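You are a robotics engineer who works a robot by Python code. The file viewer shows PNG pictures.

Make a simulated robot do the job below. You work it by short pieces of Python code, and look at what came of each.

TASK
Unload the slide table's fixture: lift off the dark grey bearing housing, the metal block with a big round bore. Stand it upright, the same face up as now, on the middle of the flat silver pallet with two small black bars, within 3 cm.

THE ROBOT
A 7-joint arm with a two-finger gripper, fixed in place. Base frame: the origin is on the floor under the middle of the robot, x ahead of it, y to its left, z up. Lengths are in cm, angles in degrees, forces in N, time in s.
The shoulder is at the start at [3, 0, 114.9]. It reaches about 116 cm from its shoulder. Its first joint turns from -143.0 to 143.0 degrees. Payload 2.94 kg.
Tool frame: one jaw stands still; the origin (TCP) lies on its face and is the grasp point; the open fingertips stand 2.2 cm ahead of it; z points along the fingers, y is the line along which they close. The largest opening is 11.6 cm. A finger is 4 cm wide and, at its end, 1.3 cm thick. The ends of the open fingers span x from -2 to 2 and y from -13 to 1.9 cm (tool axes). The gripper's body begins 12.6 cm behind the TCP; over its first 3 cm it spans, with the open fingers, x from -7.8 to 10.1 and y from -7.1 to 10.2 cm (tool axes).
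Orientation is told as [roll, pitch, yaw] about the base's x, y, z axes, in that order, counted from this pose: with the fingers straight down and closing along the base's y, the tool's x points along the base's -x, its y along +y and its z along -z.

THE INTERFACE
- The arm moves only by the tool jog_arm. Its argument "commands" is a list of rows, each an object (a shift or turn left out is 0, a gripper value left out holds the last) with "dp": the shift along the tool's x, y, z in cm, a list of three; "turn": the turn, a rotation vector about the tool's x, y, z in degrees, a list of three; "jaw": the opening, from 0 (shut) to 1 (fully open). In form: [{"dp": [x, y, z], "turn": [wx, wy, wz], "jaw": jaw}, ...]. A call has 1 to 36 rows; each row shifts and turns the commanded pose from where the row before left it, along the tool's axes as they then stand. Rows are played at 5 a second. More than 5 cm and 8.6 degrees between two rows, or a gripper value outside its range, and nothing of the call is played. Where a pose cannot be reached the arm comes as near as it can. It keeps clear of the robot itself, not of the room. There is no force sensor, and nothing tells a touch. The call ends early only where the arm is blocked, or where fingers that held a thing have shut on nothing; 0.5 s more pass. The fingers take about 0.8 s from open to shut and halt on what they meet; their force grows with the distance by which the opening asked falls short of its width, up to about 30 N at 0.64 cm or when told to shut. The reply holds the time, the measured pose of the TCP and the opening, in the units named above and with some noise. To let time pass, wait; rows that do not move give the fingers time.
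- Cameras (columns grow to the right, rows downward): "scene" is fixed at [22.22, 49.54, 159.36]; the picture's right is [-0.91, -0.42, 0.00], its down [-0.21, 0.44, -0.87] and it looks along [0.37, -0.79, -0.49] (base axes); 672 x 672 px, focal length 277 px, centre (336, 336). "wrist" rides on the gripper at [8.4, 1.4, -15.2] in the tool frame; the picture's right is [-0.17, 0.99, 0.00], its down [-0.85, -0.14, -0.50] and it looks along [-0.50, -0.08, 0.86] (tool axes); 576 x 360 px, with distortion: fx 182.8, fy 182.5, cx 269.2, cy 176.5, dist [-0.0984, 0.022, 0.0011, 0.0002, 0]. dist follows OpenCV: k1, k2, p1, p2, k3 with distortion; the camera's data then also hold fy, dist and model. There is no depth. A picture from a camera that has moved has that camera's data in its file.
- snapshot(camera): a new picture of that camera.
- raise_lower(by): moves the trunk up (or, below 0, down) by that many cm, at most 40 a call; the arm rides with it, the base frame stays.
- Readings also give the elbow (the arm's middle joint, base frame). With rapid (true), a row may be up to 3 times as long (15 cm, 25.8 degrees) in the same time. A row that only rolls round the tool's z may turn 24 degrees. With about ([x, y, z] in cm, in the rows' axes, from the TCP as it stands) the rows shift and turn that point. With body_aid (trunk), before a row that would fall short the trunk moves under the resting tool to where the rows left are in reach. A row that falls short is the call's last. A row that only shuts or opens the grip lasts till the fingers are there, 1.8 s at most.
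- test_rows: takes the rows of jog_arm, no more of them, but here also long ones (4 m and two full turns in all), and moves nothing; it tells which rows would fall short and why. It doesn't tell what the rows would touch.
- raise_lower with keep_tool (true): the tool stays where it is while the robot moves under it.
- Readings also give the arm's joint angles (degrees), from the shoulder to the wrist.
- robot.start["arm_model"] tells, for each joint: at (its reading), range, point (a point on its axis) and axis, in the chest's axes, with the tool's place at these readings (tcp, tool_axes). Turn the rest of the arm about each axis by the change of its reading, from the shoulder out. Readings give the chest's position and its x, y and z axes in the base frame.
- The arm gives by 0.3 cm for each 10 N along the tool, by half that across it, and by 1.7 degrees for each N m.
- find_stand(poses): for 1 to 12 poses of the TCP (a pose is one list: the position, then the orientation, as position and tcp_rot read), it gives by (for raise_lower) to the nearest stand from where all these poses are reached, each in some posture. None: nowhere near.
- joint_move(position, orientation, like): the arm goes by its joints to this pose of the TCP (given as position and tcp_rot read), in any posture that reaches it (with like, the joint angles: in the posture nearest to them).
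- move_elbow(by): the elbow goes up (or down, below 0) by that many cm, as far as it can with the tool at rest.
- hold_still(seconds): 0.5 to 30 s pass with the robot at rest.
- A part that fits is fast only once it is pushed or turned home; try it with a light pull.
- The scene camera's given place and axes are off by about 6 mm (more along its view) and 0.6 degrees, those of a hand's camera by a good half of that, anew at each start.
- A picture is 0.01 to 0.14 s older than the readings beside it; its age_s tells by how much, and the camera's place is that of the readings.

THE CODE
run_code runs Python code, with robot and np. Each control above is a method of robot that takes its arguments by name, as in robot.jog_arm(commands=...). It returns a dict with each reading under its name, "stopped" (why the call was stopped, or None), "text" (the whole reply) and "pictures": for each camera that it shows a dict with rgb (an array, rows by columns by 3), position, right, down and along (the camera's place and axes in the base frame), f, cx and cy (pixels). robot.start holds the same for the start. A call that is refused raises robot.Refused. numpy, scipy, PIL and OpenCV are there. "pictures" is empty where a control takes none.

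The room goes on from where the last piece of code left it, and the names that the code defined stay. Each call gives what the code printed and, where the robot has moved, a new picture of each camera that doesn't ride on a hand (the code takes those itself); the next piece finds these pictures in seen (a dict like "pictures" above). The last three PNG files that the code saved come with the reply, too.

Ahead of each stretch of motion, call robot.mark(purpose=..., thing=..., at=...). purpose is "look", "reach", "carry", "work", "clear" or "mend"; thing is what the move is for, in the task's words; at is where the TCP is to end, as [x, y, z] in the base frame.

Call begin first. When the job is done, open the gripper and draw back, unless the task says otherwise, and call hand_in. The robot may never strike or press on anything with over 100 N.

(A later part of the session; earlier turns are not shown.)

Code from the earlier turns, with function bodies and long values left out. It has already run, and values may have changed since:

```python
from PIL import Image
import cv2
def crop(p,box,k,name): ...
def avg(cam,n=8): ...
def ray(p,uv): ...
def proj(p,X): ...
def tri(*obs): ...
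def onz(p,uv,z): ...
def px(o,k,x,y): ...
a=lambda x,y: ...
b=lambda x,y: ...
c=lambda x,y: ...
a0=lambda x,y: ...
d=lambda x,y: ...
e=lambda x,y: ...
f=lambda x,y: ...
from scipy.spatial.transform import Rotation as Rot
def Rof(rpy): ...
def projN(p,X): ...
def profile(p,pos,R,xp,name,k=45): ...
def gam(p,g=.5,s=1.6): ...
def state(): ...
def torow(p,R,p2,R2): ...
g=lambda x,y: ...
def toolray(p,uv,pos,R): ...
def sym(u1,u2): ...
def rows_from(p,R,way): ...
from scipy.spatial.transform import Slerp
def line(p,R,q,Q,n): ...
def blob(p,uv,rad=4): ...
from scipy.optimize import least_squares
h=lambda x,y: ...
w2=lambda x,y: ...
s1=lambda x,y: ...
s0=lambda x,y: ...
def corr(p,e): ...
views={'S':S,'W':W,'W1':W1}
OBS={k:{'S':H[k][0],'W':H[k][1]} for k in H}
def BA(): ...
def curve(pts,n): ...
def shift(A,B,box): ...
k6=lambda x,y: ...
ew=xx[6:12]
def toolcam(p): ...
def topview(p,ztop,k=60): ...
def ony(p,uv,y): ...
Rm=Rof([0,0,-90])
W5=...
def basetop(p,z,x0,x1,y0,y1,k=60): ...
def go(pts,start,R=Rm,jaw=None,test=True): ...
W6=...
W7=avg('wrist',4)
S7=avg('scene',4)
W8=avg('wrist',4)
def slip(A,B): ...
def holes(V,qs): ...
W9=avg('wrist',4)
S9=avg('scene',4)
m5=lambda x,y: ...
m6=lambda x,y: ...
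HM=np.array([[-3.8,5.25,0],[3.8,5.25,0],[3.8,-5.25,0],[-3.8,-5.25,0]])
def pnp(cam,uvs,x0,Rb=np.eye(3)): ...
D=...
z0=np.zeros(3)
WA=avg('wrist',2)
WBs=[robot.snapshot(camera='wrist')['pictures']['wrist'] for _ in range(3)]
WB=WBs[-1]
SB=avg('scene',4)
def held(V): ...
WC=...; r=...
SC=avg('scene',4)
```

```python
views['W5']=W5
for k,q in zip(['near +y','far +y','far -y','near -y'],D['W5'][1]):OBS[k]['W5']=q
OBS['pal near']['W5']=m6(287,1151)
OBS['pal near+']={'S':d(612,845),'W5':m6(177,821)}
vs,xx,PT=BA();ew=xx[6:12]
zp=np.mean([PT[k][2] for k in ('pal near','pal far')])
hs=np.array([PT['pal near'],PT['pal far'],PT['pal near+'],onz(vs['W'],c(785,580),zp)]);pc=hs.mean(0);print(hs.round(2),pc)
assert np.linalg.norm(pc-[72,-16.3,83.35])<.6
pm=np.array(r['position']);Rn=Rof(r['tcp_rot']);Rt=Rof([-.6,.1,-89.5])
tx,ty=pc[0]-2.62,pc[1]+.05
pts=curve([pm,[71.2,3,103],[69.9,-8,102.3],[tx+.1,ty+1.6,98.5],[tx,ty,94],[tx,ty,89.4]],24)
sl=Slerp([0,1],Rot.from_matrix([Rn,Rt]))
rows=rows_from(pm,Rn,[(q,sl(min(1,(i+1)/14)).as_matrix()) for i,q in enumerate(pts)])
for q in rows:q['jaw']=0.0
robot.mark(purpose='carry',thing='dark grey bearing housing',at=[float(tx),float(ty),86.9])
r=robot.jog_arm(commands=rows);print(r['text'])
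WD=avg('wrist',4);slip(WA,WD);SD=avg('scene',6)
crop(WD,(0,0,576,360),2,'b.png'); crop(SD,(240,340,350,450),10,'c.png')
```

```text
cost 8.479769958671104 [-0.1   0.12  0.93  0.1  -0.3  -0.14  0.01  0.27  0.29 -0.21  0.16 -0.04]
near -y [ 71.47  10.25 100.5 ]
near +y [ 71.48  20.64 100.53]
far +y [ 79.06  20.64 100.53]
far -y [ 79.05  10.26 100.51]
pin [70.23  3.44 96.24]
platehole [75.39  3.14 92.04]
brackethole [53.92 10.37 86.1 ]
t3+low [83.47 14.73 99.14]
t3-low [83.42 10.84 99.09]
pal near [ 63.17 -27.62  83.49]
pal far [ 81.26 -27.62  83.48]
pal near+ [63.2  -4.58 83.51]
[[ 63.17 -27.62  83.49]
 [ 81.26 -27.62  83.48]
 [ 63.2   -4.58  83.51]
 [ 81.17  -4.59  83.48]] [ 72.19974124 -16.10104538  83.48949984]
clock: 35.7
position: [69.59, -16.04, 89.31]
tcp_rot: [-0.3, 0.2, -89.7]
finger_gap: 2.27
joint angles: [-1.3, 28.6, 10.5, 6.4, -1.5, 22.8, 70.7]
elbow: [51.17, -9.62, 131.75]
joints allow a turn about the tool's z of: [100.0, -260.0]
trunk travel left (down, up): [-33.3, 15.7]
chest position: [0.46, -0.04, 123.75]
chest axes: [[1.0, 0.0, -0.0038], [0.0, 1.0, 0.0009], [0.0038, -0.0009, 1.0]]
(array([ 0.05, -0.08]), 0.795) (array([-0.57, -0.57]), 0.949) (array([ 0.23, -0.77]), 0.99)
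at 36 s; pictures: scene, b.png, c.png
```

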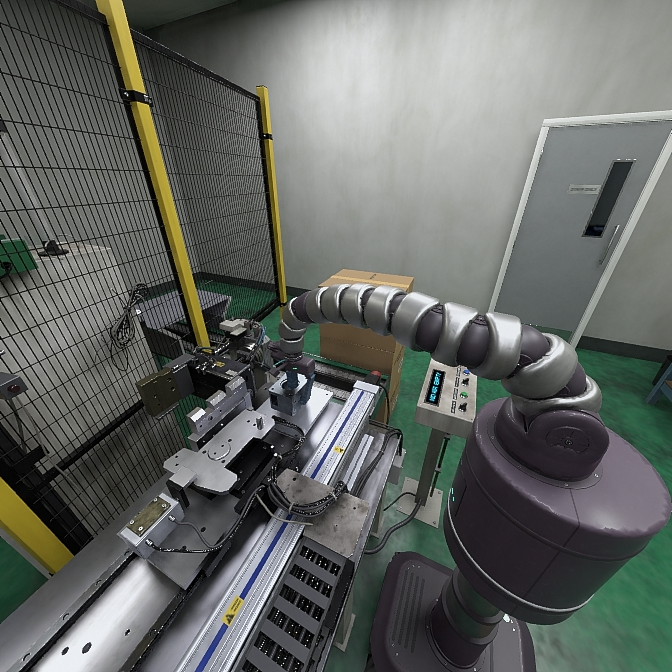

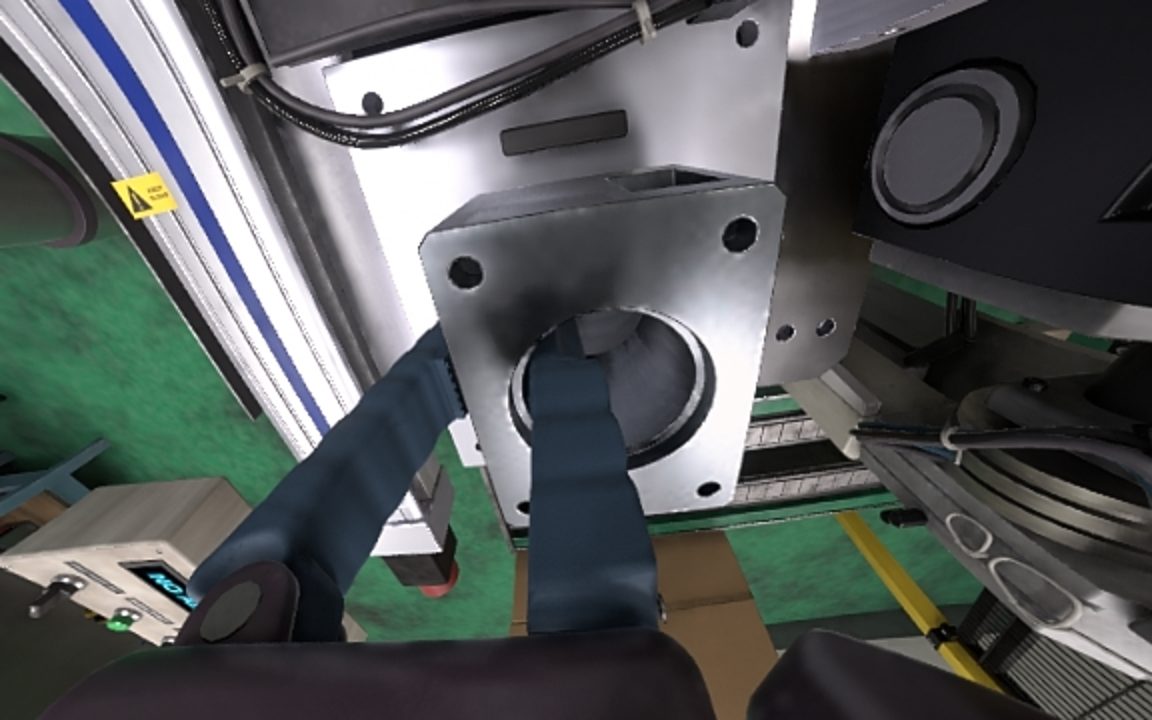

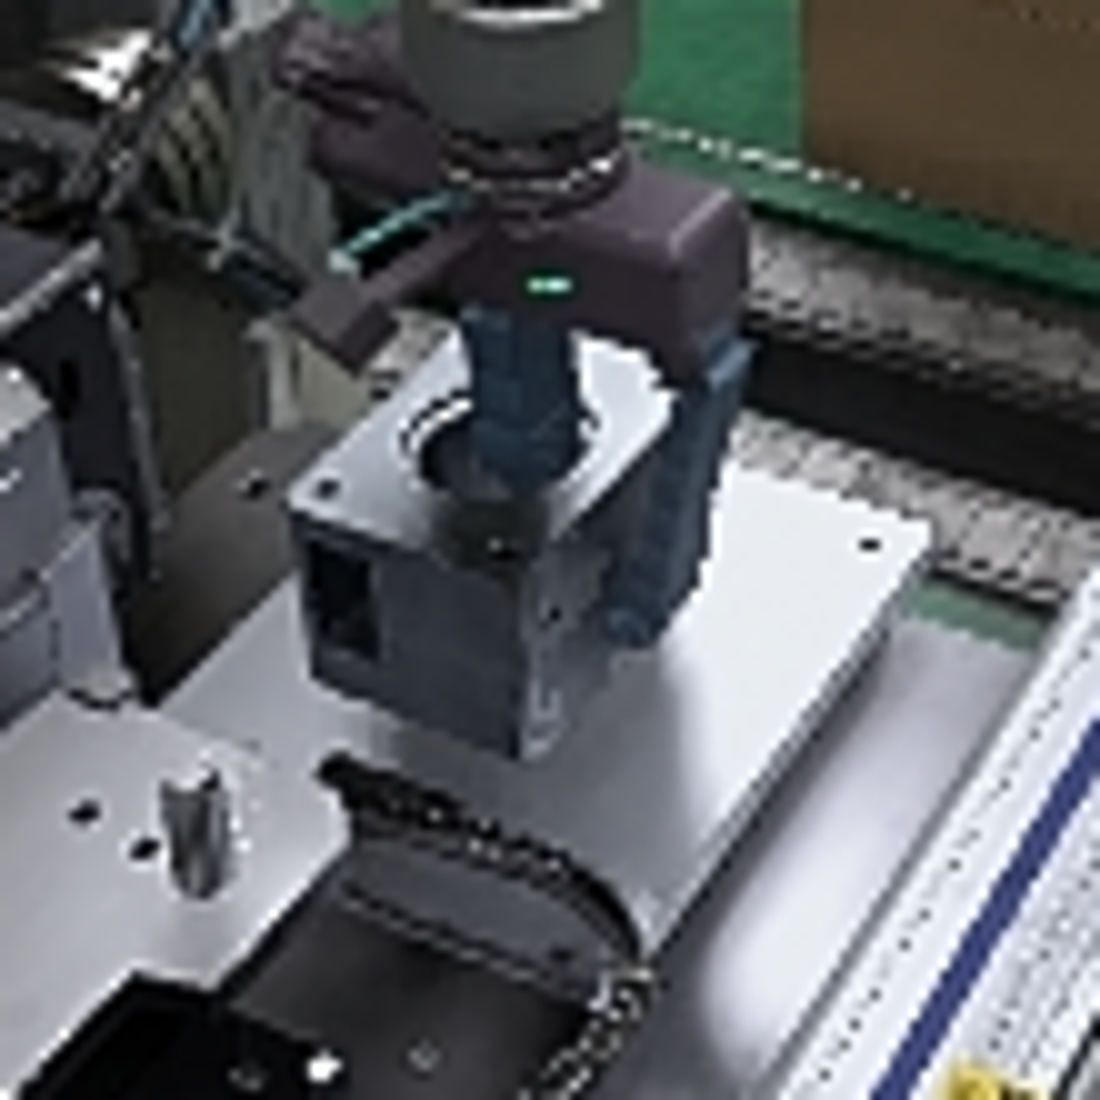

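```python
V=corr(WD,ew)
for z in (83.2,83.5,83.8):
    A_,B_,C_=[onz(V,w2(*q),z) for q in [(372,103),(748,33),(478,447)]];print(z,A_,B_,C_,np.linalg.norm(A_-B_).round(2),np.linalg.norm(A_-C_).round(2))
print('bar',[onz(V,w2(*q),84.3) for q in [(501,131),(505,156),(627,135),(624,110)]])
print('housing',pnp(V,[w2(465,272),w2(740,233),w2(709,489),w2(526,508)],[72,-16,94]))
print('housing at grasp',pnp(corr(WA,ew),[w2(465,272),w2(741,235),w2(708,490),w2(526,509)],[75,15,100]))
```

```text
83.2 [62.93 -4.59 83.2 ] [81.34 -4.53 83.2 ] [ 62.75 -27.98  83.2 ] 18.41 23.39
83.5 [63.05 -4.64 83.5 ] [81.19 -4.58 83.5 ] [ 62.86 -27.7   83.5 ] 18.14 23.06
83.8 [63.16 -4.69 83.8 ] [81.04 -4.64 83.8 ] [ 62.98 -27.42  83.8 ] 17.88 22.73
bar [array([69.15, -7.1 , 84.3 ]), array([69.13, -8.23, 84.3 ]), array([75.13, -8.19, 84.3 ]), array([75.06, -7.1 , 84.3 ])]
housing (array([ 72.11, -16.16,  94.37,   0.37,  -0.34,  -0.31]), 0.95)
housing at grasp (array([ 75.29,  15.38, 100.75,   0.26,   0.31,  -0.89]), 0.57)
at 36 s; pictures: none, as the robot has not moved
```

```python
pm=np.array(r['position']);Rn=Rof(r['tcp_rot'])
rows=rows_from(pm,Rn,line(pm,Rn,pm+[0,0,-2.65],Rof([-.6,.15,-89.6]),7))
for q in rows:q['jaw']=0.0
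r=robot.jog_arm(commands=rows);print(r['text'])
WE=avg('wrist',4);slip(WD,WE);SE=avg('scene',6)
print(WE['position'])
crop(WE,(0,0,576,360),2,'b.png'); crop(SE,(240,340,350,450),10,'c.png')
```

```text
clock: 37.5
position: [69.61, -15.96, 87.09]
tcp_rot: [-0.7, 0.1, -89.3]
finger_gap: 2.27
joint angles: [-3.5, 30.2, 11.8, 5.1, 0.2, 23.2, 69.2]
elbow: [51.22, -9.04, 129.24]
joints allow a turn about the tool's z of: [100.0, -250.0]
trunk travel left (down, up): [-33.3, 15.7]
chest position: [0.33, -0.06, 123.8]
chest axes: [[1.0, -0.0002, -0.0029], [0.0002, 1.0, 0.0004], [0.0029, -0.0004, 1.0]]
(array([-0.09, -0.11]), 0.996) (array([-0.46, -0.21]), 0.984) (array([-0.03, -0.26]), 0.982) 
[ 71.05  -7.54 102.4 ]
at 37 s; pictures: scene, b.png, c.png
```

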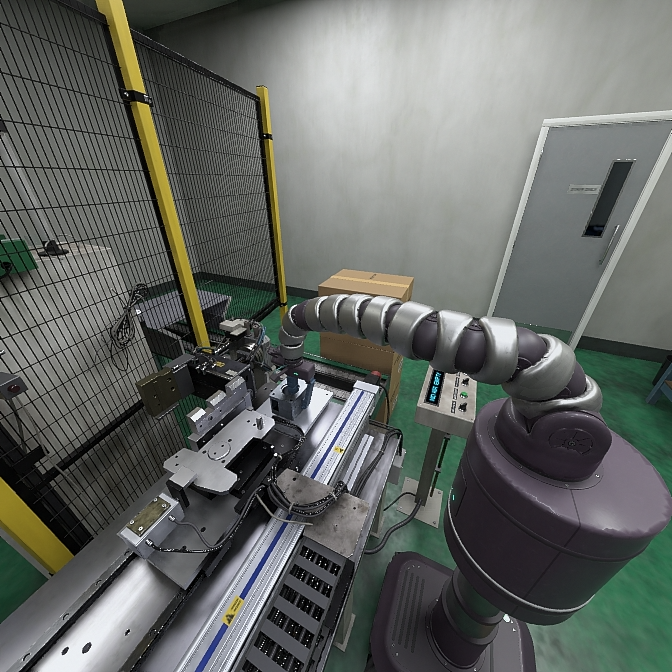

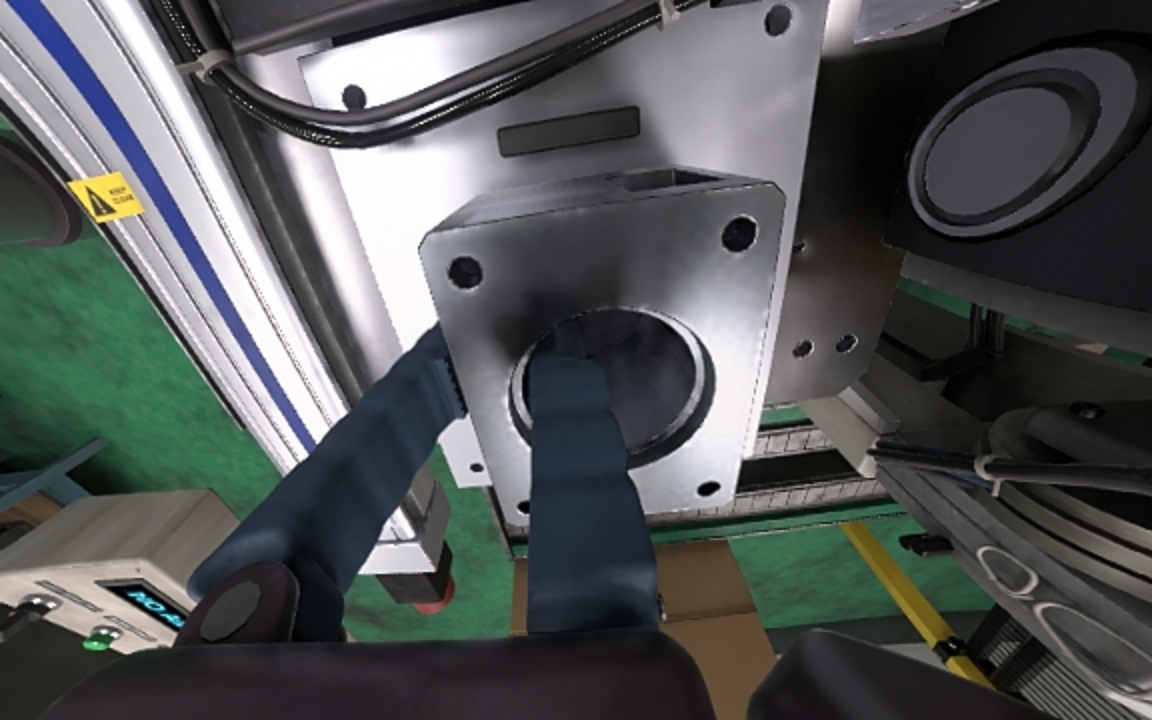

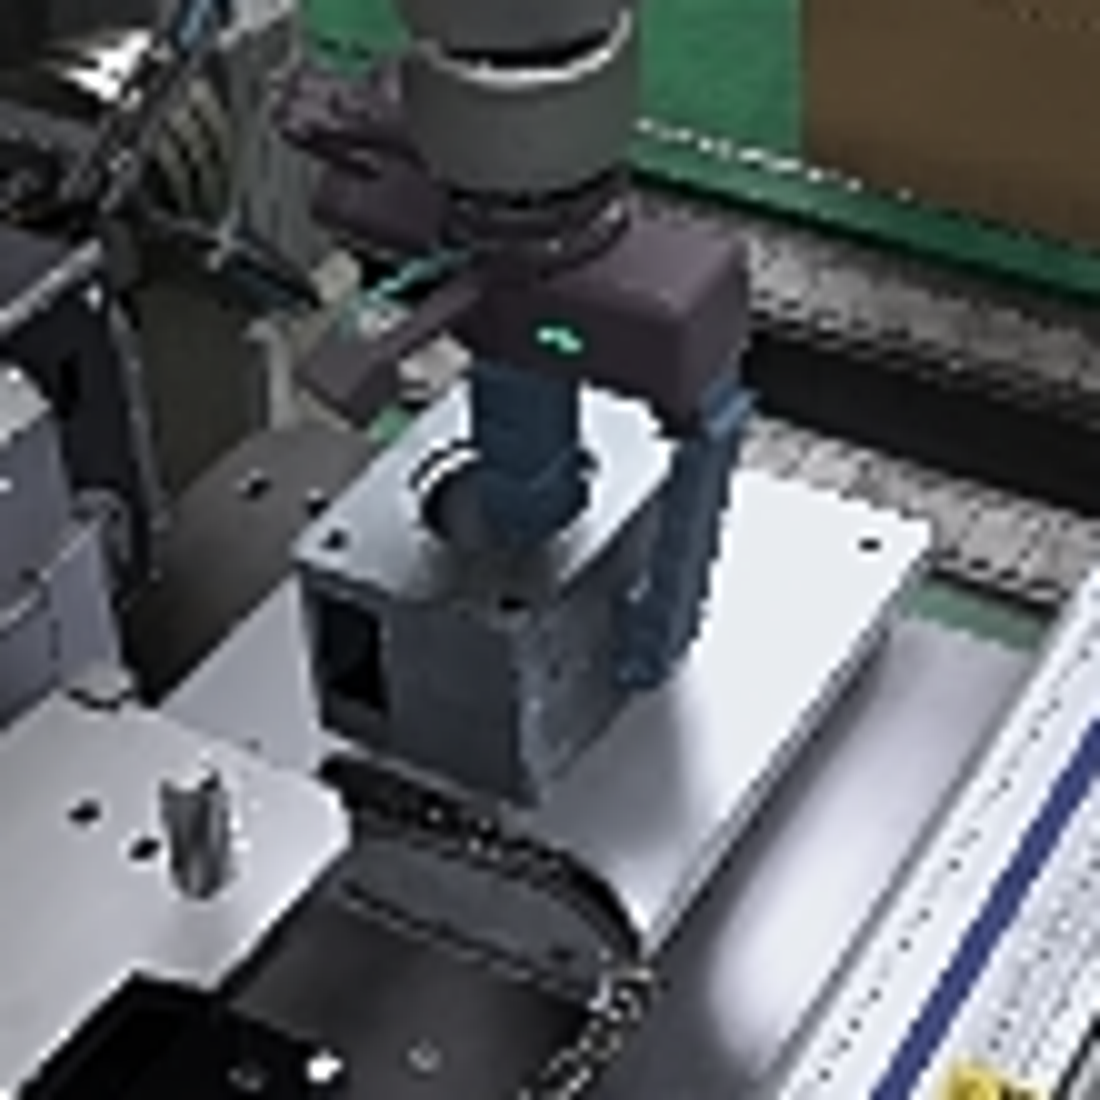

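```python
robot.mark(purpose='clear',thing='dark grey bearing housing',at=[65,-16,108])
r=robot.jog_arm(commands=[{'jaw':0.42}]);print(r['text'])
pm=np.array(r['position']);Rn=Rof(r['tcp_rot'])
pts=curve([pm,[70.3,-16.05,88.3],[70.5,-16.05,91],[70.5,-16.05,96],[69,-16,102],[65,-16,108]],13)
rows=rows_from(pm,Rn,[(q,Rn) for q in pts])
for q,p_ in zip(rows,pts):q['jaw']=float(np.interp(p_[2],[93,104],[.42,1]))
r=robot.jog_arm(commands=rows);print(r['text'])
WF=avg('wrist',4);SF=avg('scene',8)
crop(WF,(0,0,576,360),2,'a.png');crop(WF,(210,40,390,220),6,'b.png'); crop(SF,(240,340,350,450),10,'c.png')
```

```text
clock: 38.1
position: [69.67, -15.92, 86.61]
tcp_rot: [-1.0, 0.4, -89.3]
finger_gap: 4.9
joint angles: [-3.2, 30.7, 11.5, 4.5, 0.8, 23.7, 69.2]
elbow: [50.88, -9.32, 128.56]
joints allow a turn about the tool's z of: [100.0, -250.0]
trunk travel left (down, up): [-33.3, 15.7]
chest position: [0.28, -0.08, 123.79]
chest axes: [[1.0, 0.0, -0.0025], [0.0, 1.0, 0.0006], [0.0025, -0.0006, 1.0]]
clock: 41.5
position: [64.74, -15.88, 108.08]
tcp_rot: [-0.9, 0.4, -89.3]
finger_gap: 11.57
joint angles: [-1.7, 19.4, 12.0, 11.2, -12.7, 25.3, 73.6]
elbow: [45.25, -10.64, 148.49]
joints allow a turn about the tool's z of: [110.0, -240.0]
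trunk travel left (down, up): [-33.3, 15.7]
chest position: [0.39, -0.02, 123.87]
chest axes: [[1.0, 0.0, -0.0022], [0.0, 1.0, 0.0006], [0.0022, -0.0006, 1.0]]
at 42 s; pictures: scene, a.png, b.png, c.png
```

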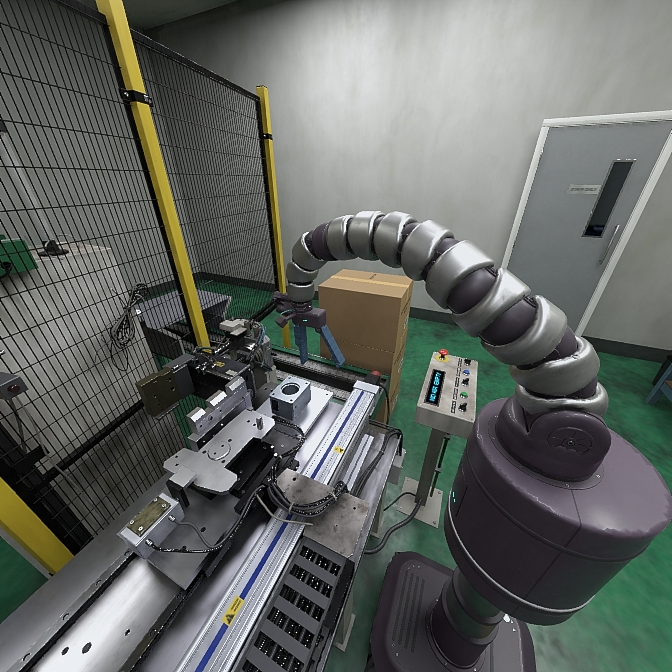

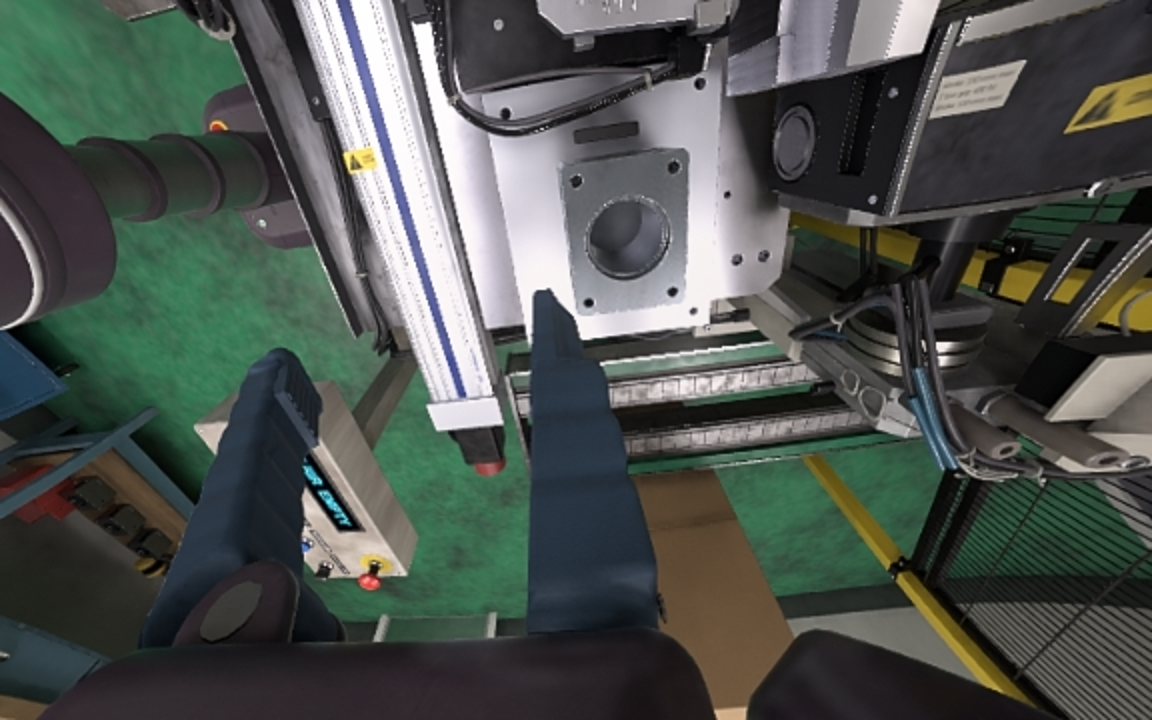

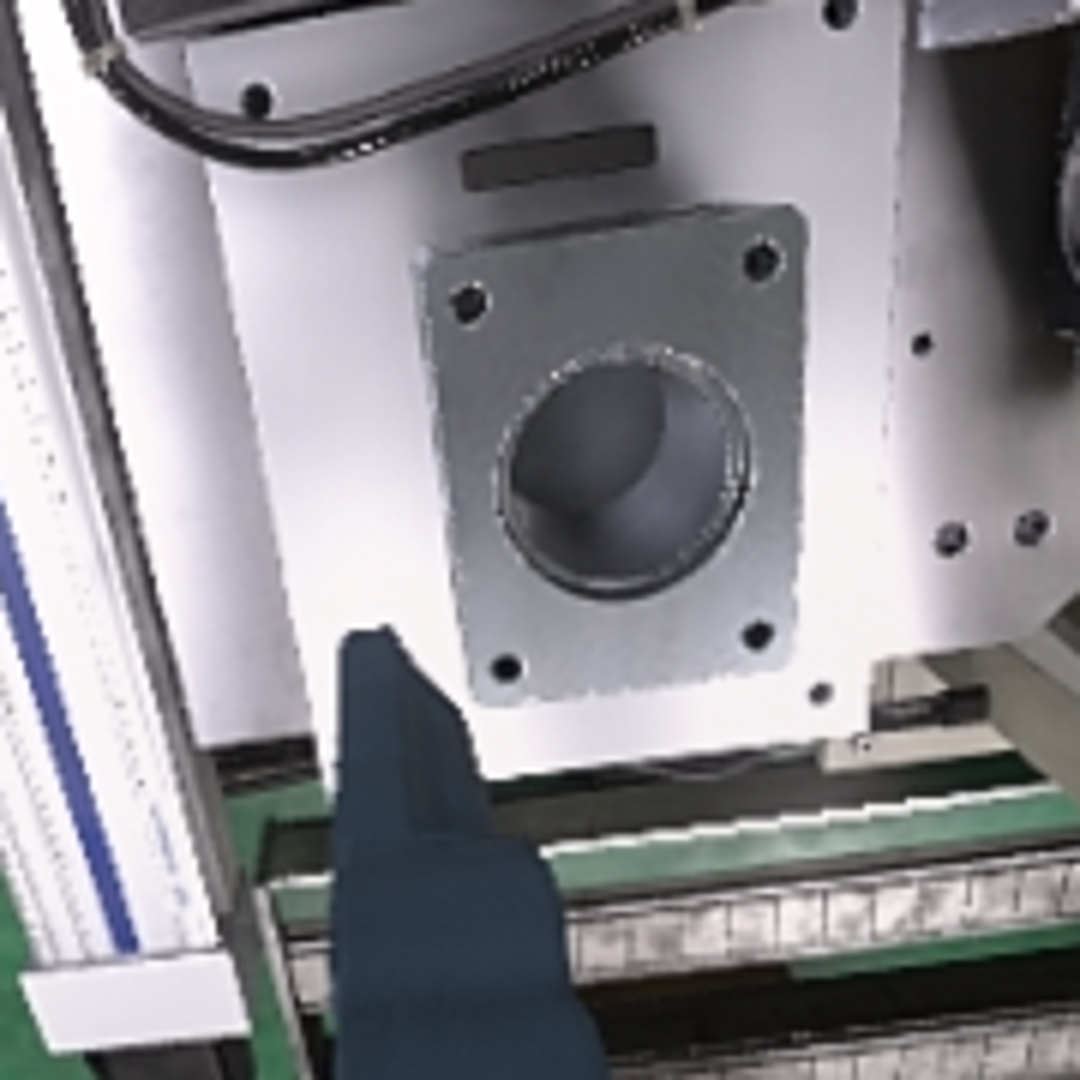

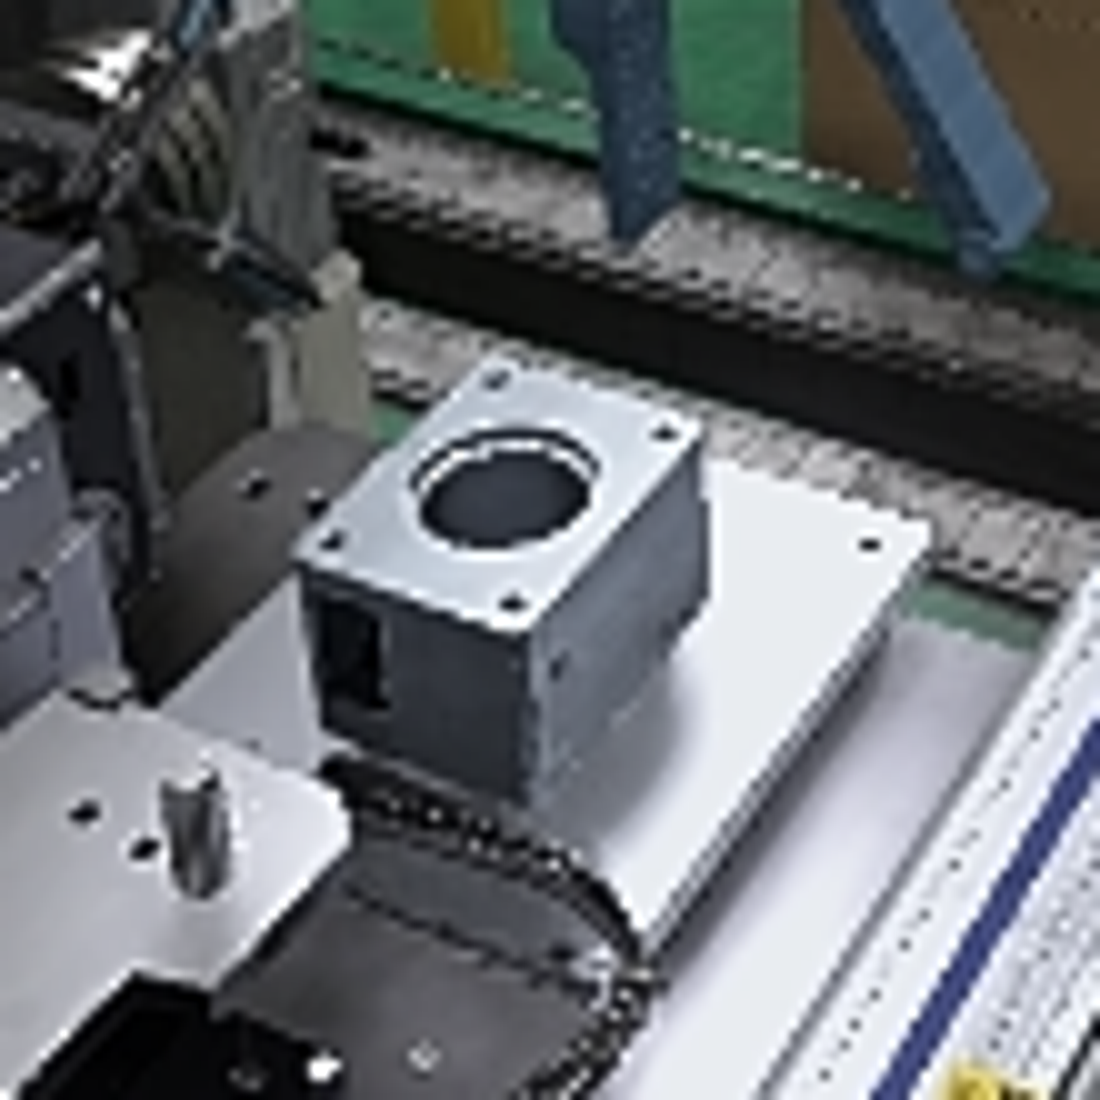

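```python
u6=lambda x,y:px((210,40),6,x,y);s10=lambda x,y:px((240,340),10,x,y);V=corr(WF,ew)
Q=np.array([tri((V,u6(*p_)),(vs['S'],s10(*q)))[0] for p_,q in [((468,303),(512,602)),((761,259),(334,541)),((758,634),(496,380)),((507,667),(665,432))]])
print(Q,Q.mean(0))
mid=(onz(V,u6(257,100),83.5)+onz(V,u6(821,692),83.5))/2;print(mid,pc,np.linalg.norm((Q.mean(0)-mid)[:2]))
```

```text
[[ 68.41 -10.76  92.2 ]
 [ 75.98 -10.69  92.22]
 [ 76.04 -21.14  92.1 ]
 [ 68.46 -21.18  92.09]] [ 72.2225 -15.9425  92.1525]
[ 72.27  -16.005  83.5  ] [ 72.19974124 -16.10104538  83.48949984] 0.07850159234053898
at 42 s; pictures: none, as the robot has not moved
```

Request:
hand_in()

```text
Handed in.
```

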